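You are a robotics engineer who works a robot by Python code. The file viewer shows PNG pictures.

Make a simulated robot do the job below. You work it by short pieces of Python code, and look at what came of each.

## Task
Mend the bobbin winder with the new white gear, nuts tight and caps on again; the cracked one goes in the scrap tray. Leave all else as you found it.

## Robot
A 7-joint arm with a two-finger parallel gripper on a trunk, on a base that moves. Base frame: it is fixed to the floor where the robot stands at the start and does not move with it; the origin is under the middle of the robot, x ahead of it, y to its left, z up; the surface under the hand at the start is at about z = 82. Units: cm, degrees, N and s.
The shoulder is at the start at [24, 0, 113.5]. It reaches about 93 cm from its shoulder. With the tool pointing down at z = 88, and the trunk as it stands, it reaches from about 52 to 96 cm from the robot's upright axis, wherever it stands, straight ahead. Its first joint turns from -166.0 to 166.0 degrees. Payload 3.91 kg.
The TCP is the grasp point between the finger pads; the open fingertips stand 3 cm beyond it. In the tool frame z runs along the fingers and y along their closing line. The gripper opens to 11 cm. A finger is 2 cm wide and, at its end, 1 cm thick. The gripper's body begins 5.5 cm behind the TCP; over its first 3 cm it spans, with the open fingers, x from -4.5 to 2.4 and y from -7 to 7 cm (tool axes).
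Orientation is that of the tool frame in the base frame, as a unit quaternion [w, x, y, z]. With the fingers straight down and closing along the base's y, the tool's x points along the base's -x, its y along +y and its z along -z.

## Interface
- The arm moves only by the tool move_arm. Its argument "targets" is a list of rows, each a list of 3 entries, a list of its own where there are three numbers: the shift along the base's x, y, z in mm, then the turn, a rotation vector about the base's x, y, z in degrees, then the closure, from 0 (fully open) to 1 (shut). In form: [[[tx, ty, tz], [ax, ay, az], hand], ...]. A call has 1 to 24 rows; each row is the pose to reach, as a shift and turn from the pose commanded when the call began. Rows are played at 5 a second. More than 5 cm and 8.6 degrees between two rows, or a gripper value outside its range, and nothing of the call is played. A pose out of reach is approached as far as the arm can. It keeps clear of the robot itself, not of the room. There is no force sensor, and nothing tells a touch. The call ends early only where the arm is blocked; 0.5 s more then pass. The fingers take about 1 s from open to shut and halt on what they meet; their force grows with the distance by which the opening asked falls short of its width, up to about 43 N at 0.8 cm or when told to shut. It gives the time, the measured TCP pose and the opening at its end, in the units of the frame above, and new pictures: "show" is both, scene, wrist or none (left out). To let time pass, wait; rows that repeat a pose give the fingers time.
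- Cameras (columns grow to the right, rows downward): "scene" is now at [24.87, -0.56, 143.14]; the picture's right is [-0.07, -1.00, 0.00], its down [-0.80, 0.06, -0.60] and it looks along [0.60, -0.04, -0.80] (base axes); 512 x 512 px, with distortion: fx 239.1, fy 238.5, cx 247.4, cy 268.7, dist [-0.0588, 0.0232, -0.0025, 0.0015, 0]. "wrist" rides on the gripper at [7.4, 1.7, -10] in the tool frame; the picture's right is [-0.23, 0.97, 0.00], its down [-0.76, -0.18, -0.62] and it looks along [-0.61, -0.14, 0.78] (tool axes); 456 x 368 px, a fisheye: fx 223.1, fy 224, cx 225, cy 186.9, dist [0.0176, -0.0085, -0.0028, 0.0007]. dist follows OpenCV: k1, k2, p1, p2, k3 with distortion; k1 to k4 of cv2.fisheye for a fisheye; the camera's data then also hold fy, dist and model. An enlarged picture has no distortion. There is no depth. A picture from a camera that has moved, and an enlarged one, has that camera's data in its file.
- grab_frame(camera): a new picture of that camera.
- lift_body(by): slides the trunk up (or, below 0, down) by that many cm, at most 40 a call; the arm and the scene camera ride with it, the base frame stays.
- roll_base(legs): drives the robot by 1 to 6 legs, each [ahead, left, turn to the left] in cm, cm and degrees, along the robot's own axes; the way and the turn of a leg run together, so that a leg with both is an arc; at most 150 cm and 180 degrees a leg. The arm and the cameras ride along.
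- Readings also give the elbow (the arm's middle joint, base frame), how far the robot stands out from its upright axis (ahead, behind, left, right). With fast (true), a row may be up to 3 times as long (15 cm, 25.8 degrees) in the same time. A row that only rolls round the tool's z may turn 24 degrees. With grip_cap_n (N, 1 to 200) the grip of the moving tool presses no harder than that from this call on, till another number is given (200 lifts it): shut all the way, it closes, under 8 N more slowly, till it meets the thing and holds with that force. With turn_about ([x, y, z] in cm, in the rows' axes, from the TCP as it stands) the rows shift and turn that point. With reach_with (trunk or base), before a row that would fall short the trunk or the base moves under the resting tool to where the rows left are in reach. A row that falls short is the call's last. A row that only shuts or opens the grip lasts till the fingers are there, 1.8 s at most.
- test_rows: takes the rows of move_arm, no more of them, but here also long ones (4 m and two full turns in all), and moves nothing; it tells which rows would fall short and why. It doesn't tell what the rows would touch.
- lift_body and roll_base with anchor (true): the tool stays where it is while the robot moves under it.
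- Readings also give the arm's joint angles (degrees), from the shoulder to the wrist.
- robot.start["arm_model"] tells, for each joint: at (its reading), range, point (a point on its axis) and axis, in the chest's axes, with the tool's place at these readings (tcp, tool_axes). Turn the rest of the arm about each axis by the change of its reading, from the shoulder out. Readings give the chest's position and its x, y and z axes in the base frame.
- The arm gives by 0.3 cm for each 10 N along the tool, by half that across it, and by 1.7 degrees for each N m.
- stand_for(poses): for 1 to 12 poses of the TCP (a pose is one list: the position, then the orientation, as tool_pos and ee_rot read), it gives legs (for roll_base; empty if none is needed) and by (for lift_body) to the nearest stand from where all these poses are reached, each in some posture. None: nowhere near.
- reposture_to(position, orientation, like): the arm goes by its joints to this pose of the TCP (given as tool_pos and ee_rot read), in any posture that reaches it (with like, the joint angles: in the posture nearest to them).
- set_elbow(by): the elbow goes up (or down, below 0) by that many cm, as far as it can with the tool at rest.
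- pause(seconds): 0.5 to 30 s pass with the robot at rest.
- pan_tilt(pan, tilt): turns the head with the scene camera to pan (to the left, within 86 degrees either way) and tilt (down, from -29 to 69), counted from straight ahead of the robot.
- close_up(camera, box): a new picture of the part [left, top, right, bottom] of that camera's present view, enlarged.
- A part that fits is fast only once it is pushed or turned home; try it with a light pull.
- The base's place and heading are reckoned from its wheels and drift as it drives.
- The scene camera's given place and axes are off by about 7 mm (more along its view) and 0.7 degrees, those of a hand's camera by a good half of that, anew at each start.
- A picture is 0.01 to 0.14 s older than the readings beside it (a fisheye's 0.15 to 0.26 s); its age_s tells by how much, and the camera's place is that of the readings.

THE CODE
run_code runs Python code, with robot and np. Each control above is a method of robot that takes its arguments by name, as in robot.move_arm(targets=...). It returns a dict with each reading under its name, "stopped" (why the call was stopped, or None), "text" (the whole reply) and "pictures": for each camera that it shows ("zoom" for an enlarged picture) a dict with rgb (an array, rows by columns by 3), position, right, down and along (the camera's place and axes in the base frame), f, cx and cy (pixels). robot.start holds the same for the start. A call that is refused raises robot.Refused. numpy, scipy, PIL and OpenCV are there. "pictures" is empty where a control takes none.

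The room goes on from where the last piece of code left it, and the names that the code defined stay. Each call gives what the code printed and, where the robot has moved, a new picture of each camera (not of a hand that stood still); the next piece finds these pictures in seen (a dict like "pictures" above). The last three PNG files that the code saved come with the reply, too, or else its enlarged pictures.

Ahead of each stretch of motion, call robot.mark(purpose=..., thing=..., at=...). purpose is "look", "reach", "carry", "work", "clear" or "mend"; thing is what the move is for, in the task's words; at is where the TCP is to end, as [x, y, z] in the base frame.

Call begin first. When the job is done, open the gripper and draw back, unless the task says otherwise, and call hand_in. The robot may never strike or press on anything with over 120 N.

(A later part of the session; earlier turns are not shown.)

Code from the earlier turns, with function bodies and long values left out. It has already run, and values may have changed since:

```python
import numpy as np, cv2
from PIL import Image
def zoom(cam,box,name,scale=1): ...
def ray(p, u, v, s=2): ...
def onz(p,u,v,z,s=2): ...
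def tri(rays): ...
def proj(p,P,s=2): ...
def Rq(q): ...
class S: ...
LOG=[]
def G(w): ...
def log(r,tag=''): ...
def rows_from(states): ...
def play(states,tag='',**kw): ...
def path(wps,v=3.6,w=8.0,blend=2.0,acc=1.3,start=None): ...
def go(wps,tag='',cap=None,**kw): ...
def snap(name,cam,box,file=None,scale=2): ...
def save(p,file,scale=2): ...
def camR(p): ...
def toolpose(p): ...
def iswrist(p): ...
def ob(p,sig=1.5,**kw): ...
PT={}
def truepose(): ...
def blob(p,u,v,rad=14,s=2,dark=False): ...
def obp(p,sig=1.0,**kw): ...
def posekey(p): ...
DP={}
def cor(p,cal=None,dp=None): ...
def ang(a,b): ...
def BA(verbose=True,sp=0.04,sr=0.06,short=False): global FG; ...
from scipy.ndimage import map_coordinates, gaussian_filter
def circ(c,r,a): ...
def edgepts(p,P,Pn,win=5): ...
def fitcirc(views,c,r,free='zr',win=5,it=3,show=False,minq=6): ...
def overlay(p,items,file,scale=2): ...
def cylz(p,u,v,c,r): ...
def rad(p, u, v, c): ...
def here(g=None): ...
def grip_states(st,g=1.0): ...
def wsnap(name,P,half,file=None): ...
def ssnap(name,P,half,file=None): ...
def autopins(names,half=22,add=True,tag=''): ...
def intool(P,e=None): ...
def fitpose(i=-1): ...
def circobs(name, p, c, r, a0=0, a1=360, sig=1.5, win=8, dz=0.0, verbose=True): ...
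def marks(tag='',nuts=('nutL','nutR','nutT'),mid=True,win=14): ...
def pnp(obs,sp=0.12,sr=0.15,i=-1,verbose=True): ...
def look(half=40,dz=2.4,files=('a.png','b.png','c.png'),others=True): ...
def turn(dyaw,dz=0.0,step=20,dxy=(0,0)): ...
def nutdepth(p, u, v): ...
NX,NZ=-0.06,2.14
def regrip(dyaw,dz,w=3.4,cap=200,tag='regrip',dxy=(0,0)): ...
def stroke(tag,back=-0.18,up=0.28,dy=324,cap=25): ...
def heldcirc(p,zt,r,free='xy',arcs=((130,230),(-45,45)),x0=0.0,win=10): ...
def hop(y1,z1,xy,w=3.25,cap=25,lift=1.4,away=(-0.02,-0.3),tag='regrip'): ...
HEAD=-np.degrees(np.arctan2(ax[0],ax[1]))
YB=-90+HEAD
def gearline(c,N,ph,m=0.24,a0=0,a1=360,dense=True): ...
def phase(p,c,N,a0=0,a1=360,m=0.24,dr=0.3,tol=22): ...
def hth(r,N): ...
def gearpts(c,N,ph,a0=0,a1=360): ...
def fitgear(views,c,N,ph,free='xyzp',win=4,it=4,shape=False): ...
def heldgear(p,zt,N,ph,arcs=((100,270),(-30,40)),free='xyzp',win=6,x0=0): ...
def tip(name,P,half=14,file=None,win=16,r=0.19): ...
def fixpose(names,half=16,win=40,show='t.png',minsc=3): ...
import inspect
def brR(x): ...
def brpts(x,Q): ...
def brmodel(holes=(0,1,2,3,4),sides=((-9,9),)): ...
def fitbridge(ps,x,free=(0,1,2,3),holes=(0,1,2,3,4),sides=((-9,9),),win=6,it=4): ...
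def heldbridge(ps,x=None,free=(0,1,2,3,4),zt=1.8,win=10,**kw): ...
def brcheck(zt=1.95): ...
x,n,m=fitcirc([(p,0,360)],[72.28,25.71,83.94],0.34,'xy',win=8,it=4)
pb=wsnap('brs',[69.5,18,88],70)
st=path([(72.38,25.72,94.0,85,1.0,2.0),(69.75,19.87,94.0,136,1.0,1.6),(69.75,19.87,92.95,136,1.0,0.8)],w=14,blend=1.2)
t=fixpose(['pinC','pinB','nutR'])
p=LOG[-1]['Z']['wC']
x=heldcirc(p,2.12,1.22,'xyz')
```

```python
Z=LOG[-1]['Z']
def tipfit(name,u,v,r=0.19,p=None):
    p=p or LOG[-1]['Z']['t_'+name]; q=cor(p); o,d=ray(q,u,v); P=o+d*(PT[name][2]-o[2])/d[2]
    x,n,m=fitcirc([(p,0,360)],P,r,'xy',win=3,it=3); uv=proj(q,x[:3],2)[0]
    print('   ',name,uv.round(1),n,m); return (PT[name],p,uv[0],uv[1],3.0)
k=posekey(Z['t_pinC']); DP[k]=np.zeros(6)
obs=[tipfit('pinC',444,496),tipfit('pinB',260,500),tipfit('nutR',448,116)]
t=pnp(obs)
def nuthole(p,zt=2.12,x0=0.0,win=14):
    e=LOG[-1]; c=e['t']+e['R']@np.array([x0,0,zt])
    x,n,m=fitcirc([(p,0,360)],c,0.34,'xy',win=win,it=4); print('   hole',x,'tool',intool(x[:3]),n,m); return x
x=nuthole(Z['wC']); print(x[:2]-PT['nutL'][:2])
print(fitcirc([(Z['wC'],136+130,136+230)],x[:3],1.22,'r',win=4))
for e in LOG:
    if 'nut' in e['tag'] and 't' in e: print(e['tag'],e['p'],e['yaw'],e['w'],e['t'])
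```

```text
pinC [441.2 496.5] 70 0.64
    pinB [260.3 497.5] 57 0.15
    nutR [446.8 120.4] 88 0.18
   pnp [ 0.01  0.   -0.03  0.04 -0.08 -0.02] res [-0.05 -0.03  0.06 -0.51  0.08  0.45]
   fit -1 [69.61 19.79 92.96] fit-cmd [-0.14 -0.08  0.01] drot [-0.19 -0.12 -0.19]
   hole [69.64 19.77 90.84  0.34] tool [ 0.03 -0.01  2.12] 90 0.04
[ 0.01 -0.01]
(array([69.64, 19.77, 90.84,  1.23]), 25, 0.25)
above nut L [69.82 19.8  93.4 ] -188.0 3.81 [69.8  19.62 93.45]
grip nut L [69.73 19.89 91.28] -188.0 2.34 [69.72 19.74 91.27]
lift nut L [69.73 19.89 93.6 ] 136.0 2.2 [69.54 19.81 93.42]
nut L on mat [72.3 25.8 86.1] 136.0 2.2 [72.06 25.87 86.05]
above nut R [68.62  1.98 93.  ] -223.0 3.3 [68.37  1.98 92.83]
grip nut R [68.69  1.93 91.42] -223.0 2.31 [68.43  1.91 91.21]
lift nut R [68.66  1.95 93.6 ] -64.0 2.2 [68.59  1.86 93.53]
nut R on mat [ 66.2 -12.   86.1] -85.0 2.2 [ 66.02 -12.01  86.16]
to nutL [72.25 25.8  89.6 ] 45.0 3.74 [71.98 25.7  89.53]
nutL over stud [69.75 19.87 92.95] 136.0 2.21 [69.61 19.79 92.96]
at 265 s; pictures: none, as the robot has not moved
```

```python
go([(69.74,19.87,91.65,136,1.0,0.4)],'nutL on stud')
robot.pause(seconds=0.5)
t=look()
def fixauto(names,half=16):
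    """pose from pin tips: search only near the expected place, then edge fit"""
    obs=[];ims=[]
    for n in names:
        p=wsnap('t_'+n,PT[n],half); q=cor(p); best=None
        for dx in np.arange(-0.24,0.241,0.04):
            for dy in np.arange(-0.24,0.241,0.04):
                c=PT[n]+[dx,dy,0]; a=np.arange(0,360,15.)
                if best is None: im=gaussian_filter(p['rgb'].astype(float),(0.8,0.8,0))
                S=lambda r:(lambda uv: np.stack([map_coordinates(im[...,ch],[uv[:,1],uv[:,0]],order=1,mode='nearest') for ch in range(3)],-1))(proj(q,circ(c,r,a),1))
                c0,c1,c2=S(0.08),S(0.14),S(0.235); m=np.median(c0,0)
                sc=np.minimum(np.linalg.norm(c2-m,axis=1),45).mean()-np.minimum(np.linalg.norm(c1-m,axis=1),45).mean()-np.minimum(np.linalg.norm(c0-m,axis=1),45).mean()
                if best is None or sc>best[0]: best=(sc,c)
        x,nn,m=fitcirc([(p,0,360)],best[1],0.19,'xy',win=3,it=3); uv=proj(q,x[:3],2)[0]
        im=p['rgb'].copy(); cv2.circle(im,(int(uv[0]/2),int(uv[1]/2)),3,(255,0,255),-1); ims.append(cv2.resize(im,(228,228),interpolation=cv2.INTER_AREA))
        print('   ',n,round(best[0],1),m,end=';'); obs.append((PT[n],p,uv[0],uv[1],3.0))
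    print(); Image.fromarray(np.hstack(ims)).save('t.png'); return pnp(obs)
t=fixauto(['pinC','pinB','nutR'])
x=nuthole(LOG[-1]['Z']['wC']); print(x[:2]-PT['nutL'][:2])
```

```text
[110] nutL on stud t=266.0 cmd=[69.74 19.87 91.65] yaw=136.0 read-cmd=[-0.12 -0.01  0.23] drot=[-0.19 -0.17 -0.05] w=2.21 J=[ -75.2   74.9   83.1  104.   -76.9 -100.  -162.6] chestz=115.79 stopped=None
   true [69.53 19.8  91.7 ] true-cmd [-0.21 -0.07  0.05] drot [-0.26  0.03 -0.07]
    pinC 19.0 0.83;    pinB 17.7 0.27;numpy/_core/fromnumeric.py:3860: RuntimeWarning: Mean of empty slice.
  return _methods._mean(a, axis=axis, dtype=dtype,
numpy/_core/_methods.py:144: RuntimeWarning: invalid value encountered in scalar divide
  ret = ret.dtype.type(ret / rcount)
    nutR 20.4 nan;
   pnp [ 0.73  0.03 -0.39  0.09 -0.18 -0.07] res [-0.84 -0.16  4.95 -2.03 -3.16  2.16]
   fit -1 [69.66 19.77 91.72] fit-cmd [-0.08 -0.1   0.07] drot [ 0.47  0.06 -0.46]
   hole [69.67 19.78 89.6   0.34] tool [ 0.02 -0.    2.12] 90 0.0
[ 0.04 -0.  ]
at 267 s; pictures: scene, wrist, a.png, t.png
```

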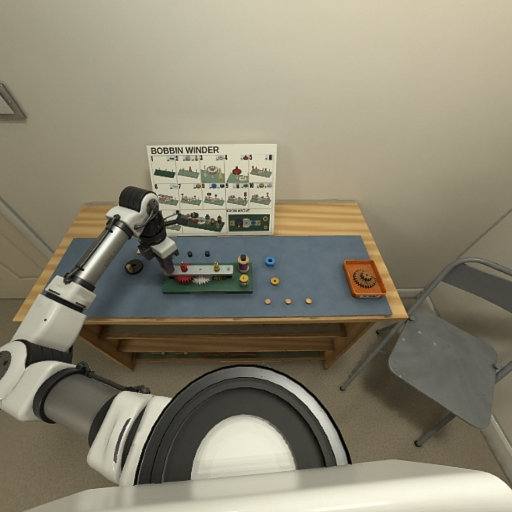

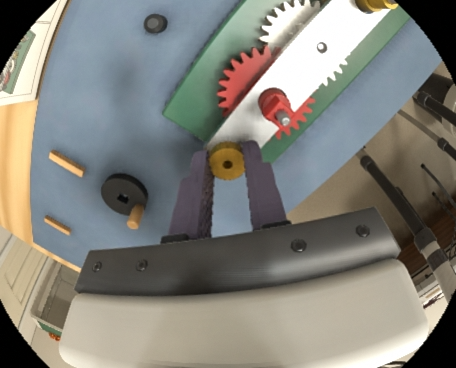

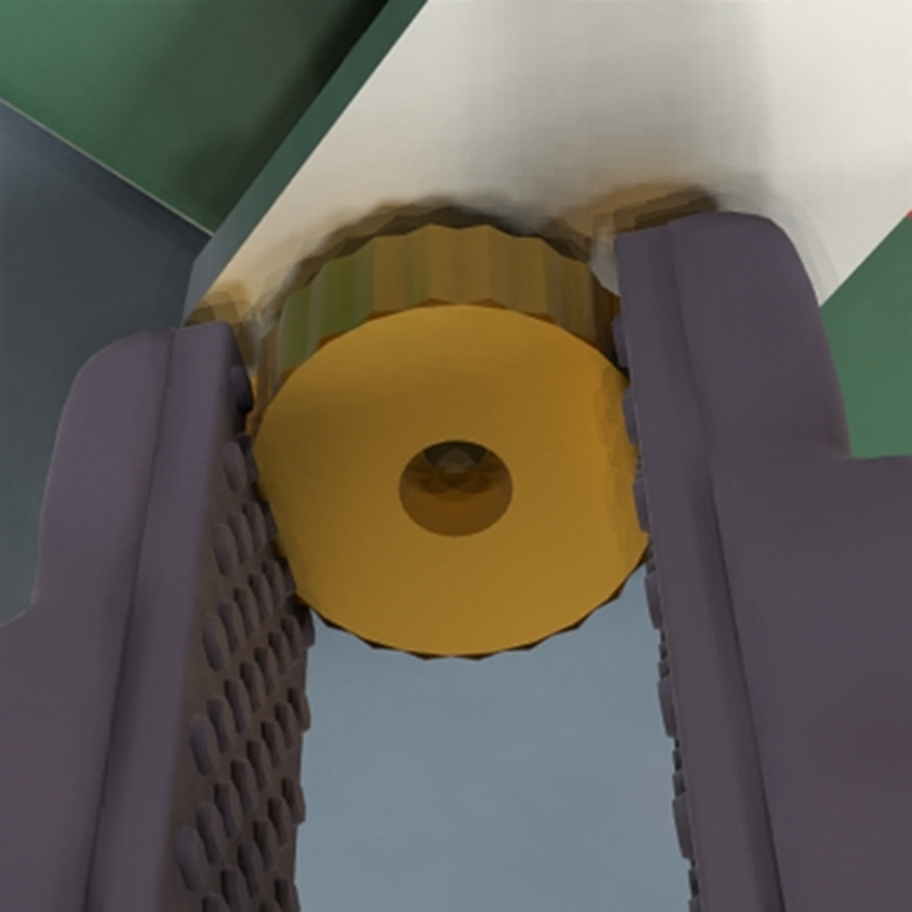

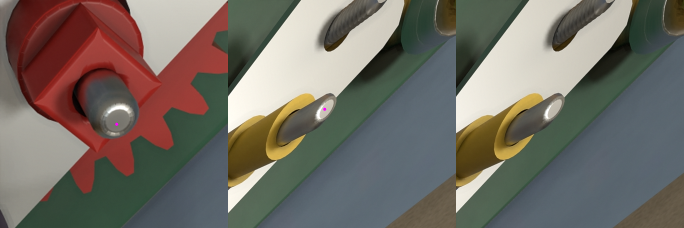

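```python
for i,e in enumerate(LOG):
    if e['tag'] in ('open','hop'): continue
    if 20<i<62: print(i,e['tag'],e['p'],round(e['yaw'],1),e['w'],np.round(np.array(e['pos'])-e['p'],2),list(e['Z'].keys()))
robot.mark(purpose='work',thing='left nut',at=[69.74,19.87,91.3])
play(turn(-324,dz=-0.10,step=21),'nutL in 1')
robot.pause(seconds=0.5)
t=look()
x=nuthole(LOG[-1]['Z']['wC']); print(x[:2]-PT['nutL'][:2])
```

```text
21 release [75.5  33.   85.88] -64.0 7.18 [-0.22  0.16  0.04] []
22 above nut L [69.82 19.8  93.4 ] -188.0 3.81 [-0.08 -0.06  0.06] ['full', 'wC', 'wM', 'wR']
23 grip nut L [69.73 19.89 91.28] -188.0 2.34 [-0.11 -0.08  0.1 ] ['full', 'wC', 'wM', 'sC']
24 unscrew L 180 [69.73 19.89 91.28] -8.0 2.34 [-0.16 -0.14  0.06] ['full', 'wC', 'wM', 'sC']
25 unscrew L 324 [69.73 19.89 91.5 ] 136.0 2.34 [-0.11 -0.16 -0.12] ['full', 'wC', 'sC']
27 regrip [69.73 19.89 91.37] -188.0 2.23 [-0.15 -0.13 -0.06] ['full', 'wC']
28 unscrew L 648 [69.73 19.89 91.61] 136.0 2.16 [-0.12 -0.11 -0.14] ['full', 'wC']
30 regrip [69.73 19.89 91.48] -188.0 2.29 [-0.11 -0.1   0.03] []
31 unscrew L 972 [69.73 19.89 91.74] 136.0 2.21 [-0.16  0.06 -0.24] ['full', 'wC', 'wM']
33 regrip [69.73 19.89 91.58] -188.0 2.29 [-0.15  0.03 -0.07] []
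34 unscrew L 1296 [69.73 19.89 91.86] 136.0 2.21 [-0.08 -0.07 -0.19] ['full', 'wC', 'wM']
36 regrip [69.73 19.89 91.68] -188.0 2.29 [-0.15  0.    0.  ] []
37 unscrew L 1620 [69.73 19.89 91.96] 136.0 2.2 [-0.02  0.01 -0.02] ['full', 'wC']
38 lift nut L [69.73 19.89 93.6 ] 136.0 2.2 [-0.13  0.04 -0.04] ['full', 'wC', 'wM', 'sC']
39 nut L on mat [72.3 25.8 86.1] 136.0 2.2 [-0.08 -0.11  0.  ] ['full', 'wC', 'sC']
40 release [72.3 25.8 86.1] 136.0 3.58 [-0.21  0.01 -0.03] ['full', 'wC', 'wS']
41 above nut R [68.62  1.98 93.  ] -223.0 3.3 [-0.31  0.09 -0.21] ['full', 'wC', 'wM', 'wT', 'wS']
42 grip nut R [68.69  1.93 91.42] -223.0 2.31 [-0.16 -0.03 -0.19] ['full', 'wC']
43 unscrew R 326 [68.69  1.93 91.51] 103.0 2.31 [-0.11 -0.05 -0.22] ['full', 'wC', 'sC']
46 regrip [68.69  1.93 91.58] -223.0 2.34 [-0.08  0.01  0.03] ['full', 'wC']
47 unscrew R 659 [68.69  1.93 91.67] 110.0 2.34 [-0.26  0.02  0.05] ['full', 'wC']
50 regrip [68.68  1.95 91.6 ] -223.0 2.22 [-0.24 -0.02  0.06] []
51 unscrew R 992 [68.68  1.95 91.69] 110.0 2.21 [-0.22  0.01 -0.05] ['full', 'wC']
54 regrip [68.68  1.95 91.69] -223.0 2.34 [-0.18 -0.02  0.14] []
55 unscrew R 1325 [68.68  1.95 91.95] 110.0 2.34 [-0.2  -0.03 -0.03] ['full', 'wC']
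58 regrip [68.68  1.95 91.78] -223.0 2.3 [-0.14 -0.06 -0.02] []
59 unscrew R 1484 [68.68  1.95 92.03] -64.0 2.2 [-0.12  0.01  0.  ] ['full', 'wC']
60 lift nut R [68.66  1.95 93.6 ] -64.0 2.2 [-0.14 -0.04 -0.06] ['full', 'wC']
61 nut R on mat [ 66.2 -12.   86.1] -85.0 2.2 [-0.09  0.07  0.16] ['full', 'wC', 'sC']
[111] nutL in 1 t=270.5 cmd=[69.74 19.87 91.55] yaw=-188.0 read-cmd=[-0.14 -0.03  0.1 ] drot=[-0.11  0.01 -0.38] w=2.21 J=[-75.6  86.1  93.2 103.8 -85.6 -87.8 160. ] chestz=116.29 stopped=None
   true [69.52 19.77 91.66] true-cmd [-0.22 -0.1   0.11] drot [-0.02  0.02 -0.37]
   hole [69.54 19.77 89.54  0.34] tool [ 0.02 -0.    2.12] 90 0.06
[-0.09 -0.01]
at 271 s; pictures: scene, wrist, a.png
```

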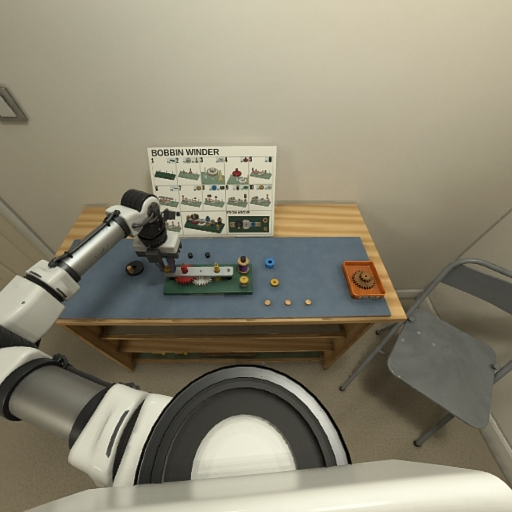

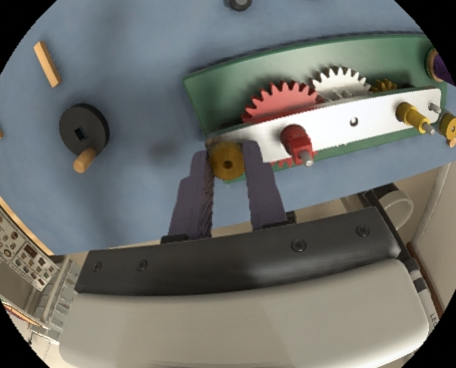

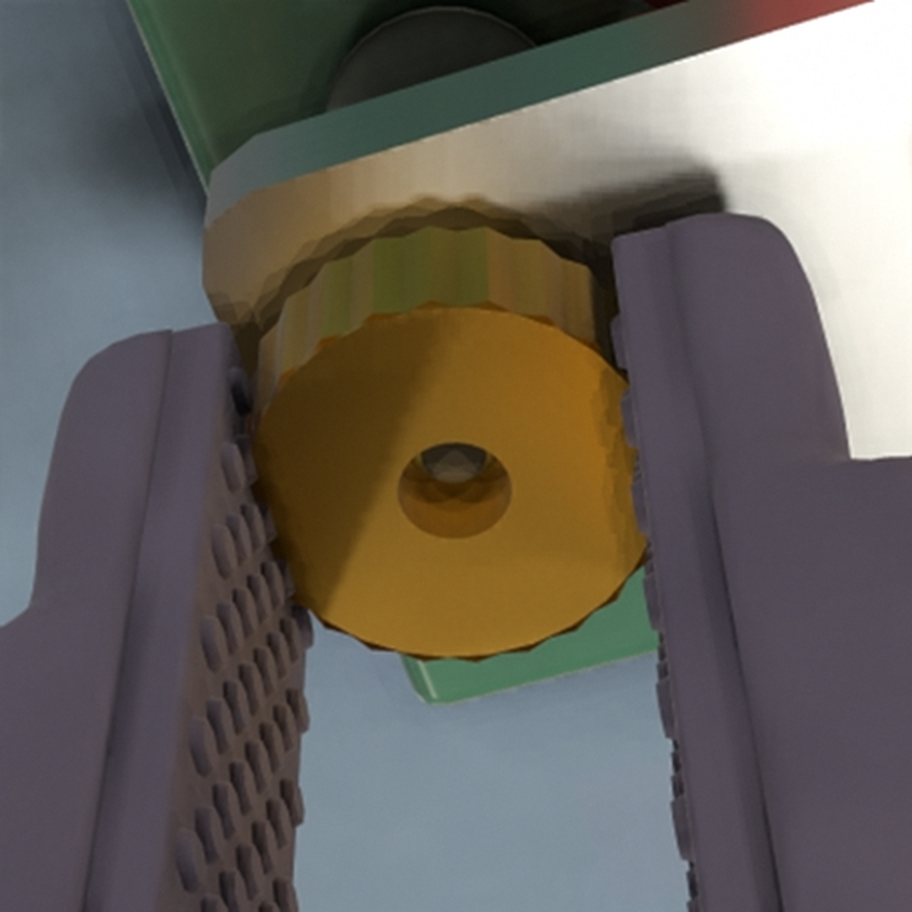

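```python
ims=[]
def crop(p): return cv2.resize(p['rgb'][150:330,140:320],(456,456),interpolation=cv2.INTER_CUBIC)
for k,dz in ((2,0.08),(3,0.0)):
    regrip(324,dz,w=3.4,cap=25)
    play(turn(-324,dz=-0.09,step=22),'nutL in %d'%k)
    robot.pause(seconds=0.5)
    t=look(); p=LOG[-1]['Z']['wC']; ims.append(crop(p))
    x=nuthole(p)
Image.fromarray(np.hstack(ims)).save('b.png')
```

```text
[112] open t=271.8 cmd=[69.74 19.87 91.55] yaw=-188.0 read-cmd=[-0.09  0.1  -0.08] drot=[-0.11  0.01  0.09] w=3.4 J=[-75.7  86.   93.3 103.7 -85.4 -87.7 159.7] chestz=116.28 stopped=None
[113] regrip t=276.3 cmd=[69.74 19.87 91.63] yaw=136.0 read-cmd=[-0.13  0.04  0.03] drot=[0.13 0.32 0.06] w=2.31 J=[ -75.1   72.7   82.7  103.7  -74.7 -101.1 -162.2] chestz=116.56 stopped=None
[114] nutL in 2 t=280.2 cmd=[69.74 19.87 91.54] yaw=-188.0 read-cmd=[-0.17  0.01 -0.06] drot=[-0.21  0.24 -0.15] w=2.2 J=[-75.6  87.7  94.  103.9 -87.  -86.7 159.6] chestz=116.0 stopped=None
   true [69.58 19.87 91.51] true-cmd [-0.16 -0.   -0.03] drot [-0.07  0.1  -0.12]
   hole [69.6  19.87 89.39  0.34] tool [ 0.02 -0.01  2.12] 90 0.01
[115] open t=281.5 cmd=[69.74 19.87 91.54] yaw=-188.0 read-cmd=[-0.17  0.   -0.05] drot=[-0.21  0.24 -0.02] w=3.41 J=[-75.6  87.7  94.  103.9 -87.  -86.7 159.6] chestz=116.02 stopped=None
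[116] regrip t=286.0 cmd=[69.74 19.87 91.54] yaw=136.0 read-cmd=[-0.13  0.03 -0.07] drot=[-0.02  0.26  0.1 ] w=2.29 J=[ -75.2   75.8   84.5  103.6  -77.6  -98.7 -162.9] chestz=115.98 stopped=None
[117] nutL in 3 t=289.9 cmd=[69.74 19.87 91.45] yaw=-188.0 read-cmd=[-0.1   0.01 -0.01] drot=[ 0.11 -0.12 -0.02] w=2.19 J=[-75.6  87.4  93.9 104.  -86.5 -86.9 159.4] chestz=116.03 stopped=None
   true [69.56 19.79 91.45] true-cmd [-0.18 -0.08 -0.  ] drot [ 0.16  0.02 -0.14]
   hole [69.56 19.81 89.33  0.34] tool [ 0.   -0.01  2.12] 90 0.0
at 290 s; pictures: scene, wrist, a.png, b.png
```

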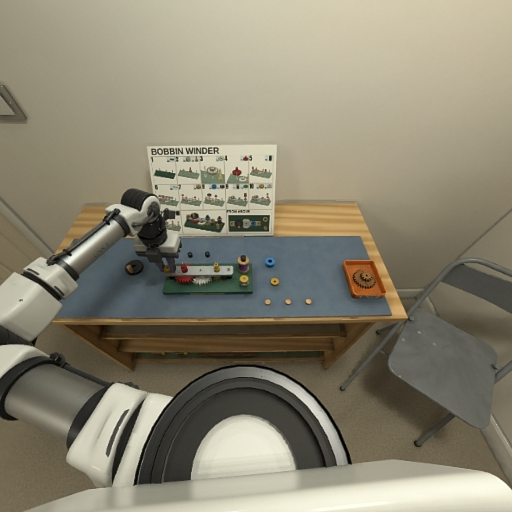

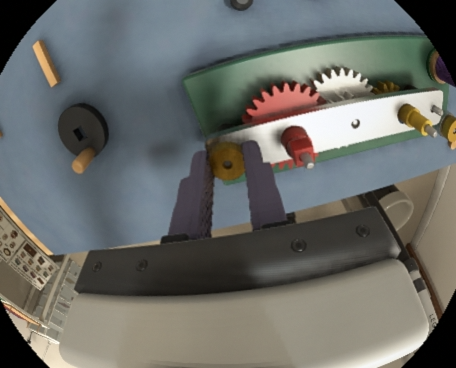

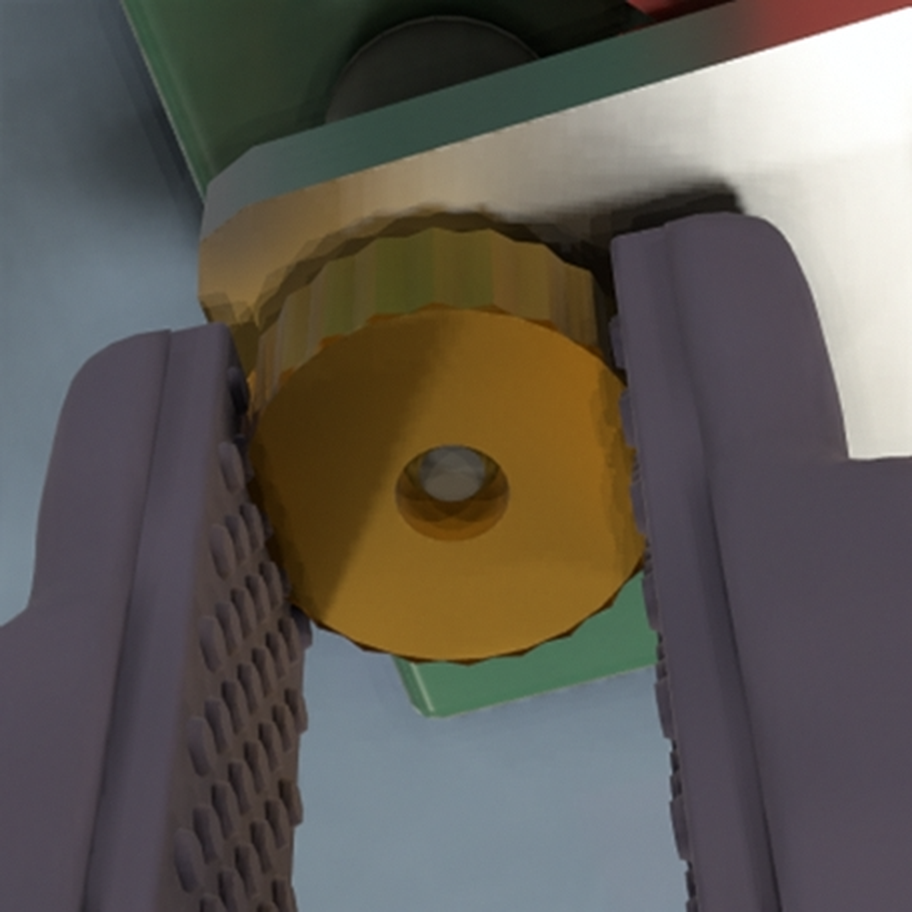

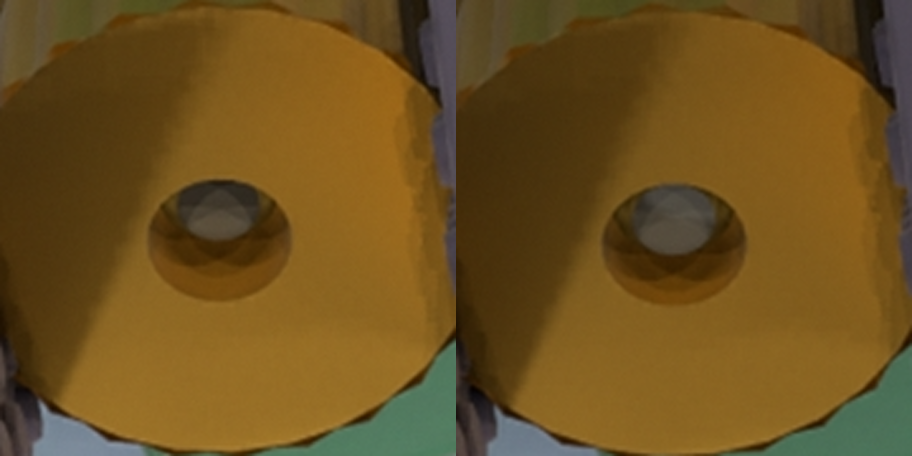

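```python
def studdepth(e,d0=0.15,zt=2.12):
    p=e['Z']['wC']; t,Rt=toolpose(cor(p,{'w':np.zeros(6)})); y=e['yaw']
    c=t+Rt@np.array([0,0,zt]); x,n,m=fitcirc([(p,0,360)],c,0.34,'xy',win=14,it=4)
    x,n,m=fitcirc([(p,0,360)],x[:3],0.34,'xy',win=3,it=3,minq=3)
    s,n2,m2=fitcirc([(p,y-60,y+60)],x[:3]-[0,0,d0],0.19,'z',win=4,it=3,minq=3)
    return round(x[2]-s[2],3),m,m2
print('orig L',studdepth(LOG[23],0.09),'after 180',studdepth(LOG[24],0.14),'324',studdepth(LOG[25],0.18),'orig R',studdepth(LOG[42],0.09))
print('now',studdepth(LOG[-1],0.21))
regrip(324,0.0,w=3.4,cap=25)
play(turn(-324,dz=-0.09,step=22),'nutL in 4')
robot.pause(seconds=0.5)
t=look(); p=LOG[-1]['Z']['wC']
print(studdepth(LOG[-1],0.12))
Image.fromarray(np.hstack([crop(p),crop(LOG[23]['Z']['wC'])])).save('b.png')
```

```text
orig L (np.float64(0.073), 0.24, 0.0) after 180 (np.float64(0.186), 0.58, 0.62) 324 (np.float64(0.165), 0.24, 0.02) orig R (np.float64(0.076), 0.89, 0.67)
now (np.float64(0.211), 0.01, 0.0)
[118] open t=291.2 cmd=[69.74 19.87 91.45] yaw=-188.0 read-cmd=[-0.14  0.16  0.  ] drot=[ 0.11 -0.12 -0.15] w=3.42 J=[-75.6  87.4  93.9 103.9 -86.4 -86.9 159.7] chestz=116.03 stopped=None
[119] regrip t=295.9 cmd=[69.74 19.87 91.45] yaw=136.0 read-cmd=[-0.08  0.06 -0.07] drot=[-0.15 -0.06 -0.05] w=2.26 J=[ -75.6   76.2   84.9  104.   -77.8  -97.9 -162.9] chestz=115.74 stopped=None
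[120] nutL in 4 t=300.1 cmd=[69.74 19.87 91.36] yaw=-188.0 read-cmd=[-0.16 -0.03 -0.14] drot=[ 0.24  0.1  -0.02] w=2.2 J=[-75.5  87.1  93.9 103.9 -86.1 -87.2 159.5] chestz=116.02 stopped=None
   true [69.49 19.77 91.23] true-cmd [-0.25 -0.1  -0.13] drot [ 0.12  0.21 -0.11]
(np.float64(0.121), 0.01, 0.14)
at 301 s; pictures: scene, wrist, a.png, b.png
```

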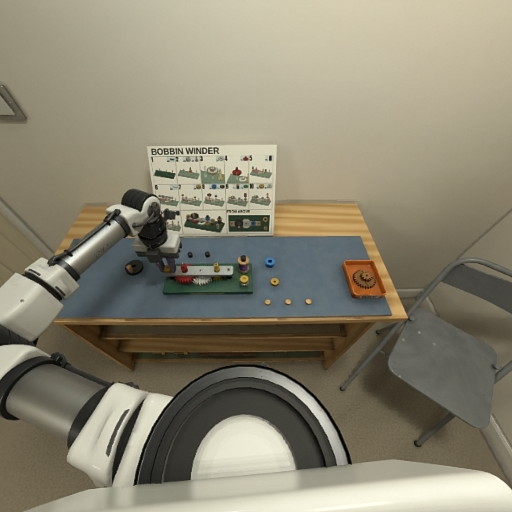

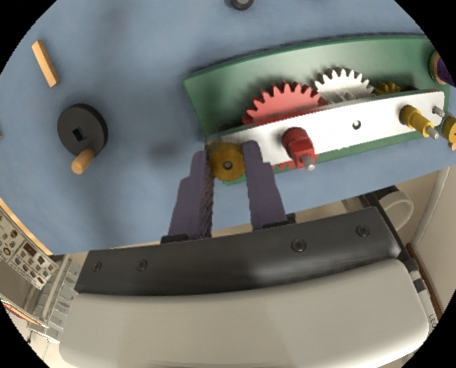

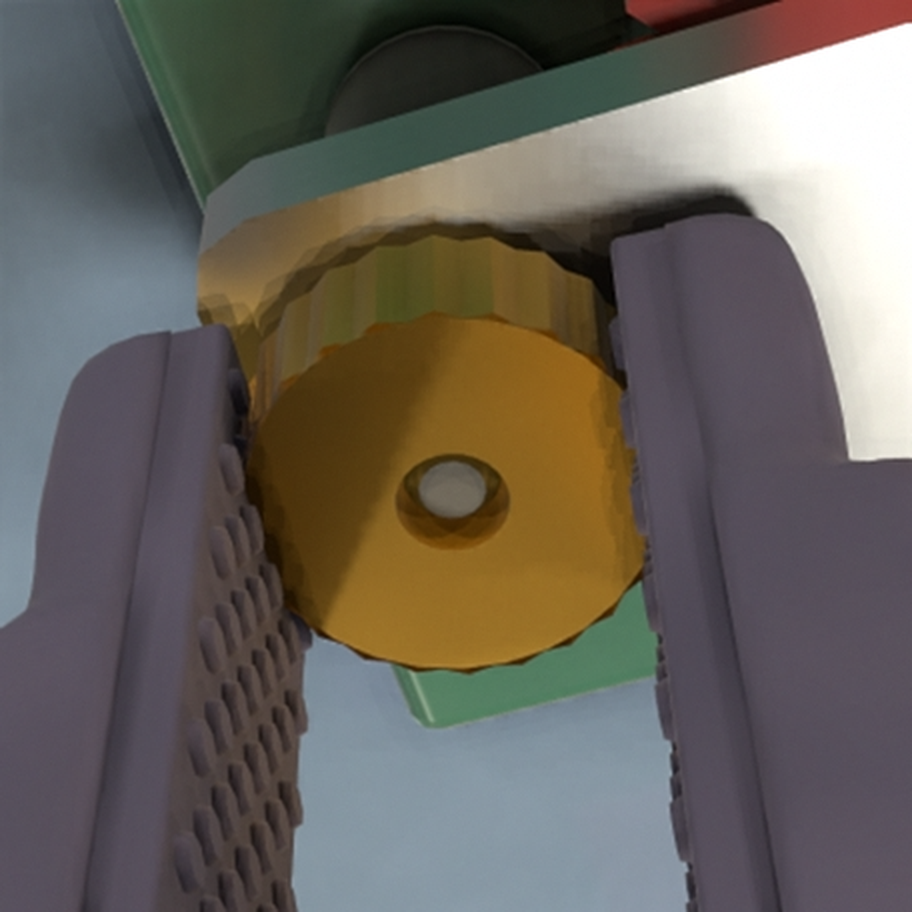

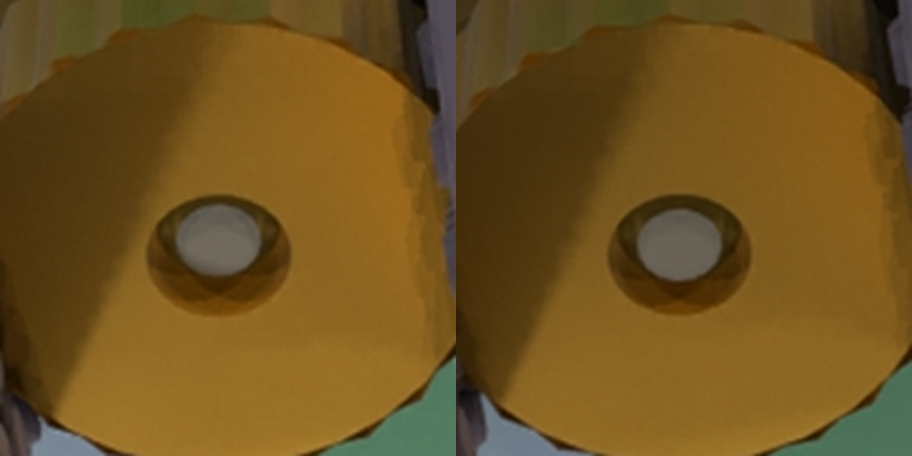

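```python
def knurl(e,zt=2.1):
    """phase of the nut's knurl in the tool frame, from the outline on the far side"""
    p=e['Z']['wC']; t,Rt=toolpose(cor(p,{'w':np.zeros(6)})); q=cor(p)
    x,n,m=fitcirc([(p,0,360)],t+Rt@np.array([0,0,zt]),0.34,'xy',win=14,it=4)
    ty=np.degrees(np.arctan2(Rt[1,1],Rt[0,1]))-90
    a=np.arange(-42,42,0.75); ee,g=edgepts(p,circ(x[:3],1.25,a+ty),circ(x[:3],1.27,a+ty),5)
    rr=[];aa=[]
    for u,v in ee[g>5]:
        o,d=ray(q,u,v); Q=(o+d*(x[2]-o[2])/d[2]-x[:3])[:2]; rr.append(np.linalg.norm(Q)); aa.append((np.degrees(np.arctan2(Q[1],Q[0]))-ty+180)%360-180)
    rr=np.array(rr);aa=np.array(aa); rr=rr-np.polyval(np.polyfit(aa,rr,2),aa); out=[]
    for N in (20,22,24,26,28):
        z=(rr*np.exp(1j*np.radians(aa)*N)).mean(); out.append((abs(z),N,np.degrees(np.angle(z))/N))
    b=max(out); return b[1],round(b[2],1),round(b[0],4),round(ty,2)
print(knurl(LOG[-1]),knurl(LOG[23]),knurl(LOG[24]),knurl(LOG[25]))
regrip(240,0.03,w=3.4,cap=200)
robot.pause(seconds=0.5); t=look(); print(knurl(LOG[-1]),studdepth(LOG[-1],0.12))
play(turn(-150,dz=-0.04,step=18),'nutL in 5')
robot.pause(seconds=0.5)
t=look(); p=LOG[-1]['Z']['wC']
print(knurl(LOG[-1]),studdepth(LOG[-1],0.09))
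```

```text
Traceback (most recent call last):
  File "code114", line 14, in <module>
    print(knurl(LOG[-1]),knurl(LOG[23]),knurl(LOG[24]),knurl(LOG[25]))
                                        ~~~~~^^^^^^^^^
  File "code114", line 10, in knurl
    rr=np.array(rr);aa=np.array(aa); rr=rr-np.polyval(np.polyfit(aa,rr,2),aa); out=[]
                                                      ~~~~~~~~~~^^^^^^^^^
TypeError: expected non-empty vector for x
at 301 s; pictures: none, as the robot has not moved
```

```python
_knurl=knurl
def knurl(e,zt=2.1):
    try: return _knurl(e,zt)
    except Exception as ex: return None
print(knurl(LOG[-1]),knurl(LOG[23]),knurl(LOG[25]))
regrip(240,0.03,w=3.4,cap=200)
t=look(); print(knurl(LOG[-1]),studdepth(LOG[-1],0.12)); p0=LOG[-1]['Z']['wC']
play(turn(-150,dz=-0.04,step=18),'nutL in 5')
robot.pause(seconds=0.5)
t=look(); p=LOG[-1]['Z']['wC']
print(knurl(LOG[-1]),studdepth(LOG[-1],0.09))
Image.fromarray(np.hstack([p0['rgb'],p['rgb']])).save('b.png')
```

```text
(22, np.float64(-6.2), np.float64(0.0045), np.float64(-188.11)) (24, np.float64(5.0), np.float64(0.0036), np.float64(-187.99)) (22, np.float64(6.1), np.float64(0.0035), np.float64(-223.9))
[121] open t=302.1 cmd=[69.74 19.87 91.36] yaw=-188.0 read-cmd=[-0.15 -0.05 -0.09] drot=[ 0.24  0.1  -0.02] w=3.4 J=[-75.4  87.1  93.8 103.9 -86.1 -87.2 159.4] chestz=116.02 stopped=None
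[122] regrip t=305.8 cmd=[69.74 19.87 91.39] yaw=52.0 read-cmd=[-0.08  0.06 -0.01] drot=[ 0.05 -0.1  -0.2 ] w=2.32 J=[-75.8  80.6  88.5 103.9 -81.2 -93.5 -79.6] chestz=115.99 stopped=None
   true [69.7  19.86 91.4 ] true-cmd [-0.04 -0.01  0.01] drot [-0.01 -0.16 -0.14]
(26, np.float64(-6.6), np.float64(0.0018), np.float64(51.86)) (np.float64(0.121), 0.28, 0.01)
[123] nutL in 5 t=308.4 cmd=[69.74 19.87 91.35] yaw=-98.0 read-cmd=[-0.07 -0.04  0.05] drot=[-0.02 -0.32 -0.19] w=2.32 J=[-75.7  85.5  92.9 104.  -84.9 -88.1  69.6] chestz=116.3 stopped=None
   true [69.6  19.75 91.46] true-cmd [-0.14 -0.12  0.11] drot [-0.03 -0.19 -0.29]
(22, np.float64(-7.3), np.float64(0.0044), np.float64(-98.29)) (np.float64(0.213), 0.93, 0.56)
at 309 s; pictures: scene, wrist, a.png, b.png
```

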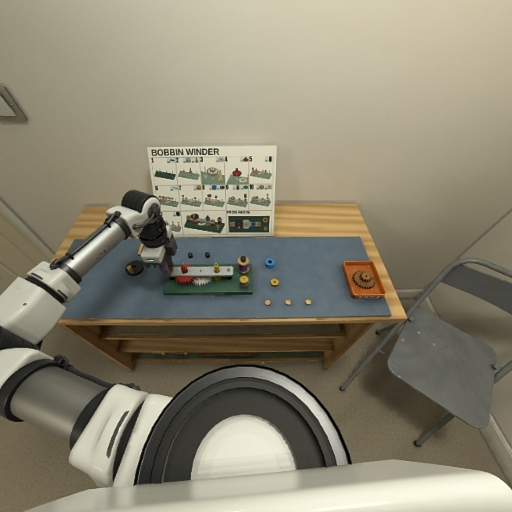

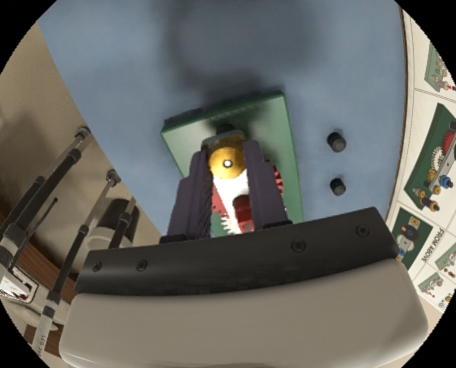

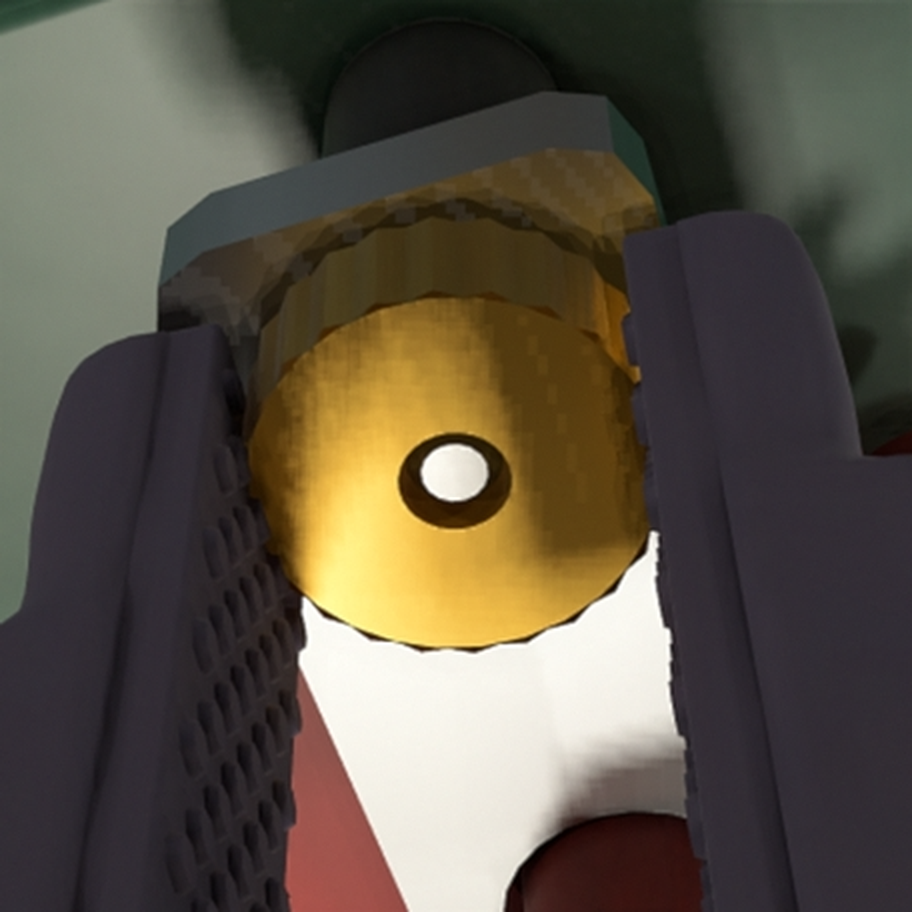

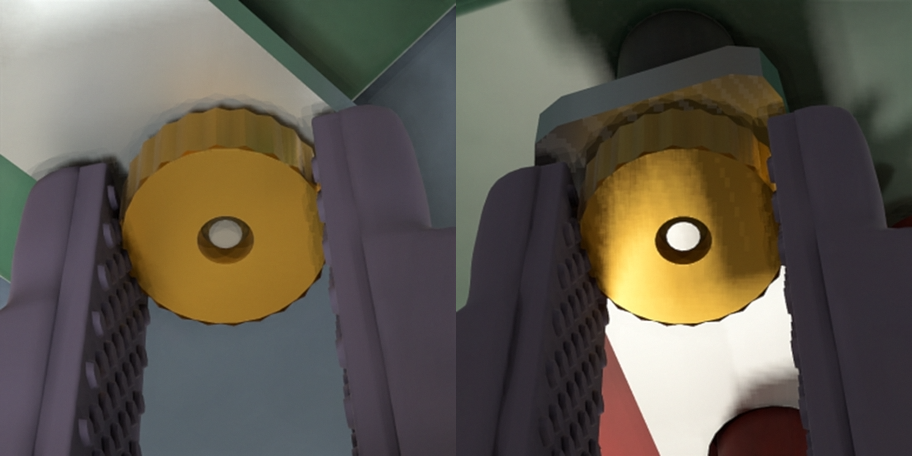

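```python
def strip(e): return cv2.resize(e['Z']['wC']['rgb'][95:345,105:345],(456,475),interpolation=cv2.INTER_CUBIC)
e0=LOG[-1]
play(turn(-35,dz=-0.0,step=10),'nutL in 6')
robot.pause(seconds=0.5)
t=look(); p=LOG[-1]['Z']['wC']
print(knurl(LOG[-1]),studdepth(LOG[-1],0.08))
Image.fromarray(np.hstack([strip(e0),strip(LOG[-1])])).save('b.png')
```

```text
[124] nutL in 6 t=310.5 cmd=[69.74 19.87 91.35] yaw=-133.0 read-cmd=[-0.09  0.04  0.2 ] drot=[-0.2   0.16 -0.08] w=2.18 J=[-75.6  86.2  93.4 103.7 -85.8 -87.5 104.9] chestz=116.26 stopped=None
   true [69.65 19.76 91.3 ] true-cmd [-0.09 -0.11 -0.05] drot [-0.27  0.08 -0.23]
(24, np.float64(6.6), np.float64(0.0041), np.float64(-133.23)) (np.float64(0.074), 0.28, 0.02)
at 311 s; pictures: scene, wrist, a.png, b.png
```

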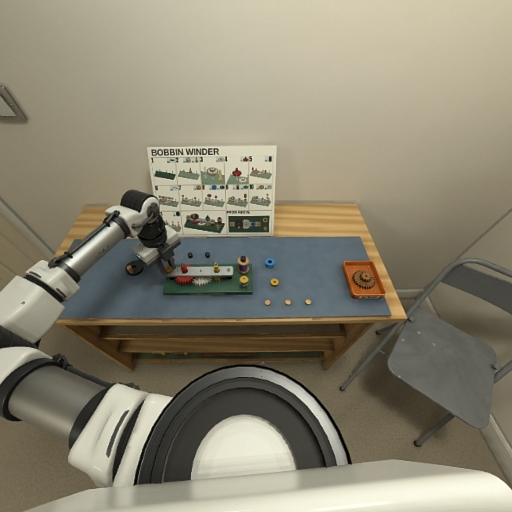

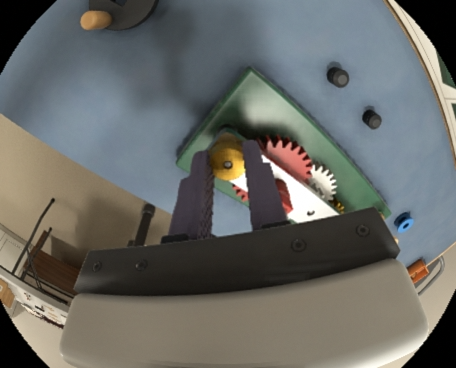

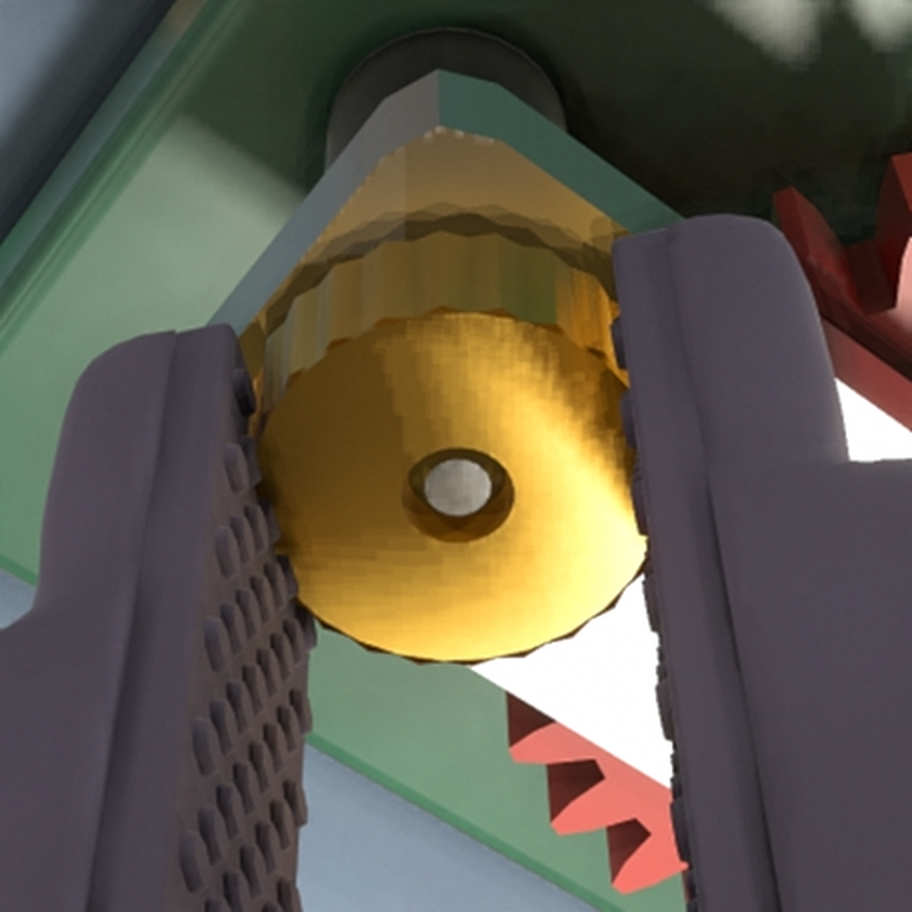

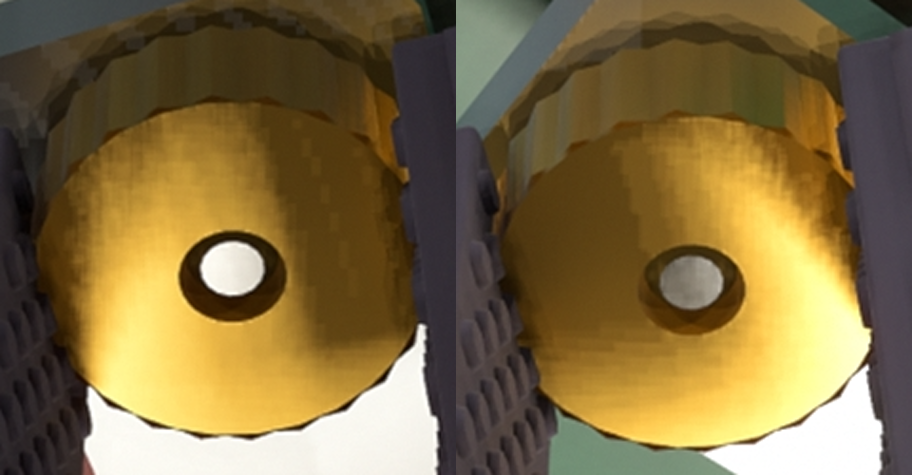

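```python
e0=LOG[-1]
play(turn(-22,dz=0.0,step=8),'nutL in 7')
t=look(); e1=dict(LOG[-1]); e1['Z']=dict(e1['Z'])
r=robot.pause(seconds=0.5); print(r['text'][:600])
t=look(); p=LOG[-1]['Z']['wC']
print(knurl(LOG[-1]),studdepth(LOG[-1],0.08))
Image.fromarray(np.hstack([strip(e0),strip(LOG[-1])])).save('b.png')
```

```text
[125] nutL in 7 t=312.3 cmd=[69.74 19.87 91.35] yaw=-155.0 read-cmd=[-0.09  0.02  0.18] drot=[-0.06 -0.25  0.54] w=2.18 J=[-75.6  86.4  94.  103.9 -85.4 -86.8 125.9] chestz=116.62 stopped=None
   true [69.63 19.79 91.2 ] true-cmd [-0.11 -0.08 -0.15] drot [ 0.05 -0.27  0.52]
clock: 312.8
tool_pos: [69.65, 19.89, 91.53]
ee_rot: [0.0, 0.976, 0.22, 0.003]
grip_width: 2.18
joint angles: [-75.6, 86.4, 94.0, 103.9, -85.4, -86.8, 126.1]
elbow: [36.44, 33.74, 113.94]
trunk travel left (down, up): [-68.0, 0.2]
robot x, y, heading: [-0.18, -0.16, 0.0]
stands out: [79.4, 34.0, 40.5, 34.0]
chest position: [14.07, 0.02, 116.61]
chest axes: [[1.0, 0.0, 0.0], [0.0, 1.0, 0.0001], [0.0, -0.0001, 1.0]]
head pan, tilt: [-4.0, 53.2]
   true [69.58 19.76 91.23] true-cmd [-0.16 -0.11 -0.12] drot [ 0.06 -0.17  0.44]
(22, np.float64(-7.1), np.float64(0.004), np.float64(-154.56)) (np.float64(0.21), 0.82, 0.27)
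at 313 s; pictures: scene, wrist, a.png, b.png
```

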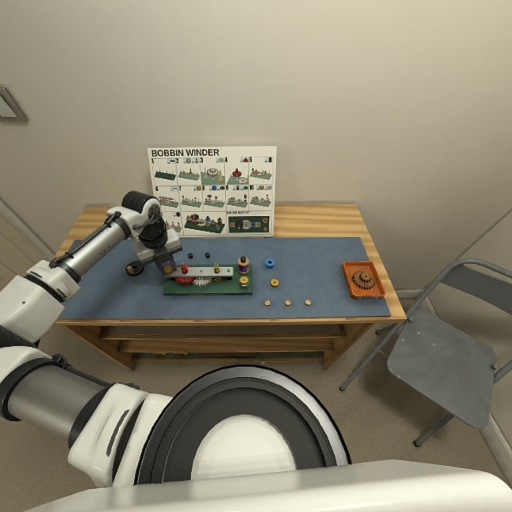

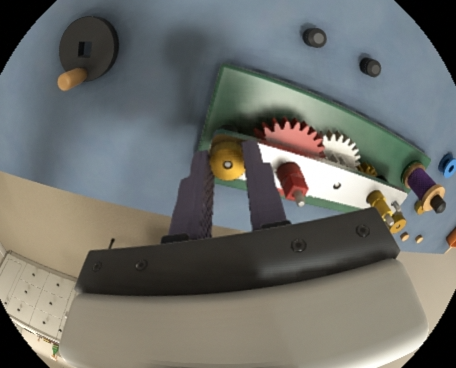

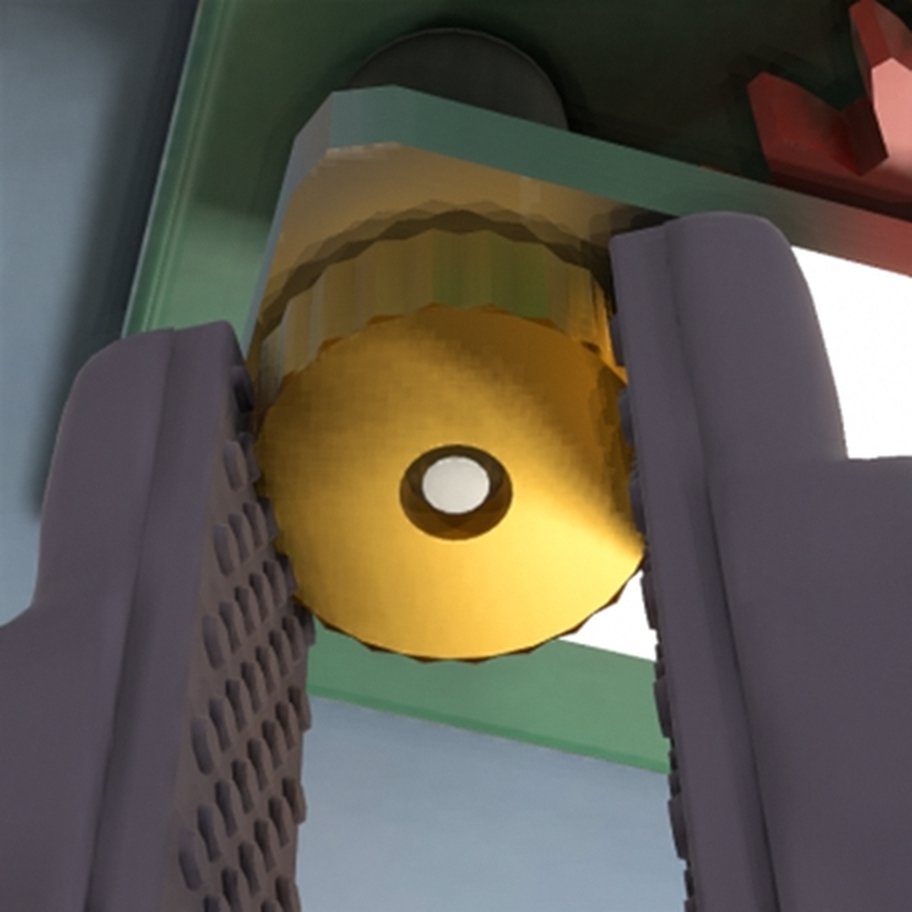

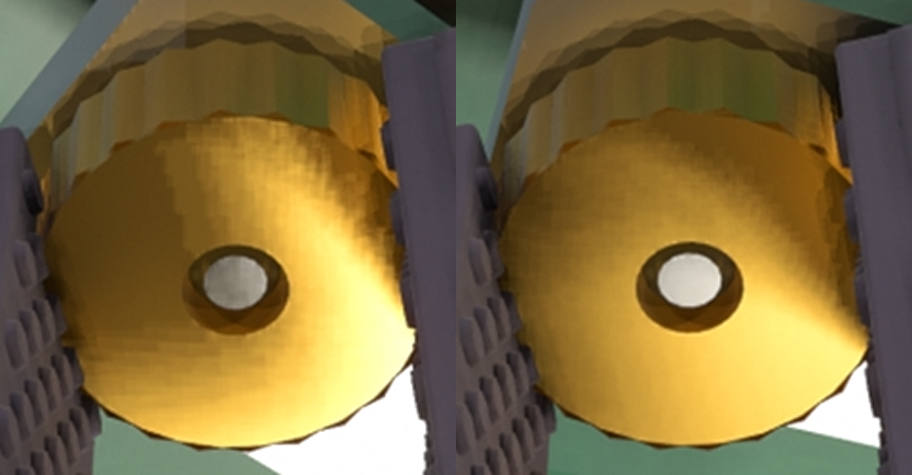

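```python
e0=LOG[-1]
play(turn(-12,dz=0.0,step=6),'nutL in 8')
t=look(); p=LOG[-1]['Z']['wC']
Image.fromarray(np.hstack([strip(e0),strip(LOG[-1])])).save('b.png')
t=fixauto(['pinC','pinB','nutR'])
```

```text
[126] nutL in 8 t=313.9 cmd=[69.74 19.87 91.35] yaw=-167.0 read-cmd=[-0.07  0.03  0.18] drot=[-0.09 -0.24  0.89] w=2.19 J=[-75.7  86.3  93.9 103.8 -85.4 -86.9 137.6] chestz=116.6 stopped=None
   true [69.61 19.78 91.35] true-cmd [-0.13 -0.09 -0.  ] drot [-0.09 -0.1   0.92]
    pinC 15.2 0.84;    pinB 12.6 0.68;    nutR 14.5 0.43;
   pnp [ 0.41  0.38 -0.48  0.52  0.    0.25] res [-1.55 -0.64  8.19 -2.39 -7.76  3.61]
   fit -1 [70.06 19.92 91.64] fit-cmd [0.32 0.05 0.29] drot [0.32 0.27 0.43]
at 314 s; pictures: scene, wrist, a.png, b.png, t.png
```

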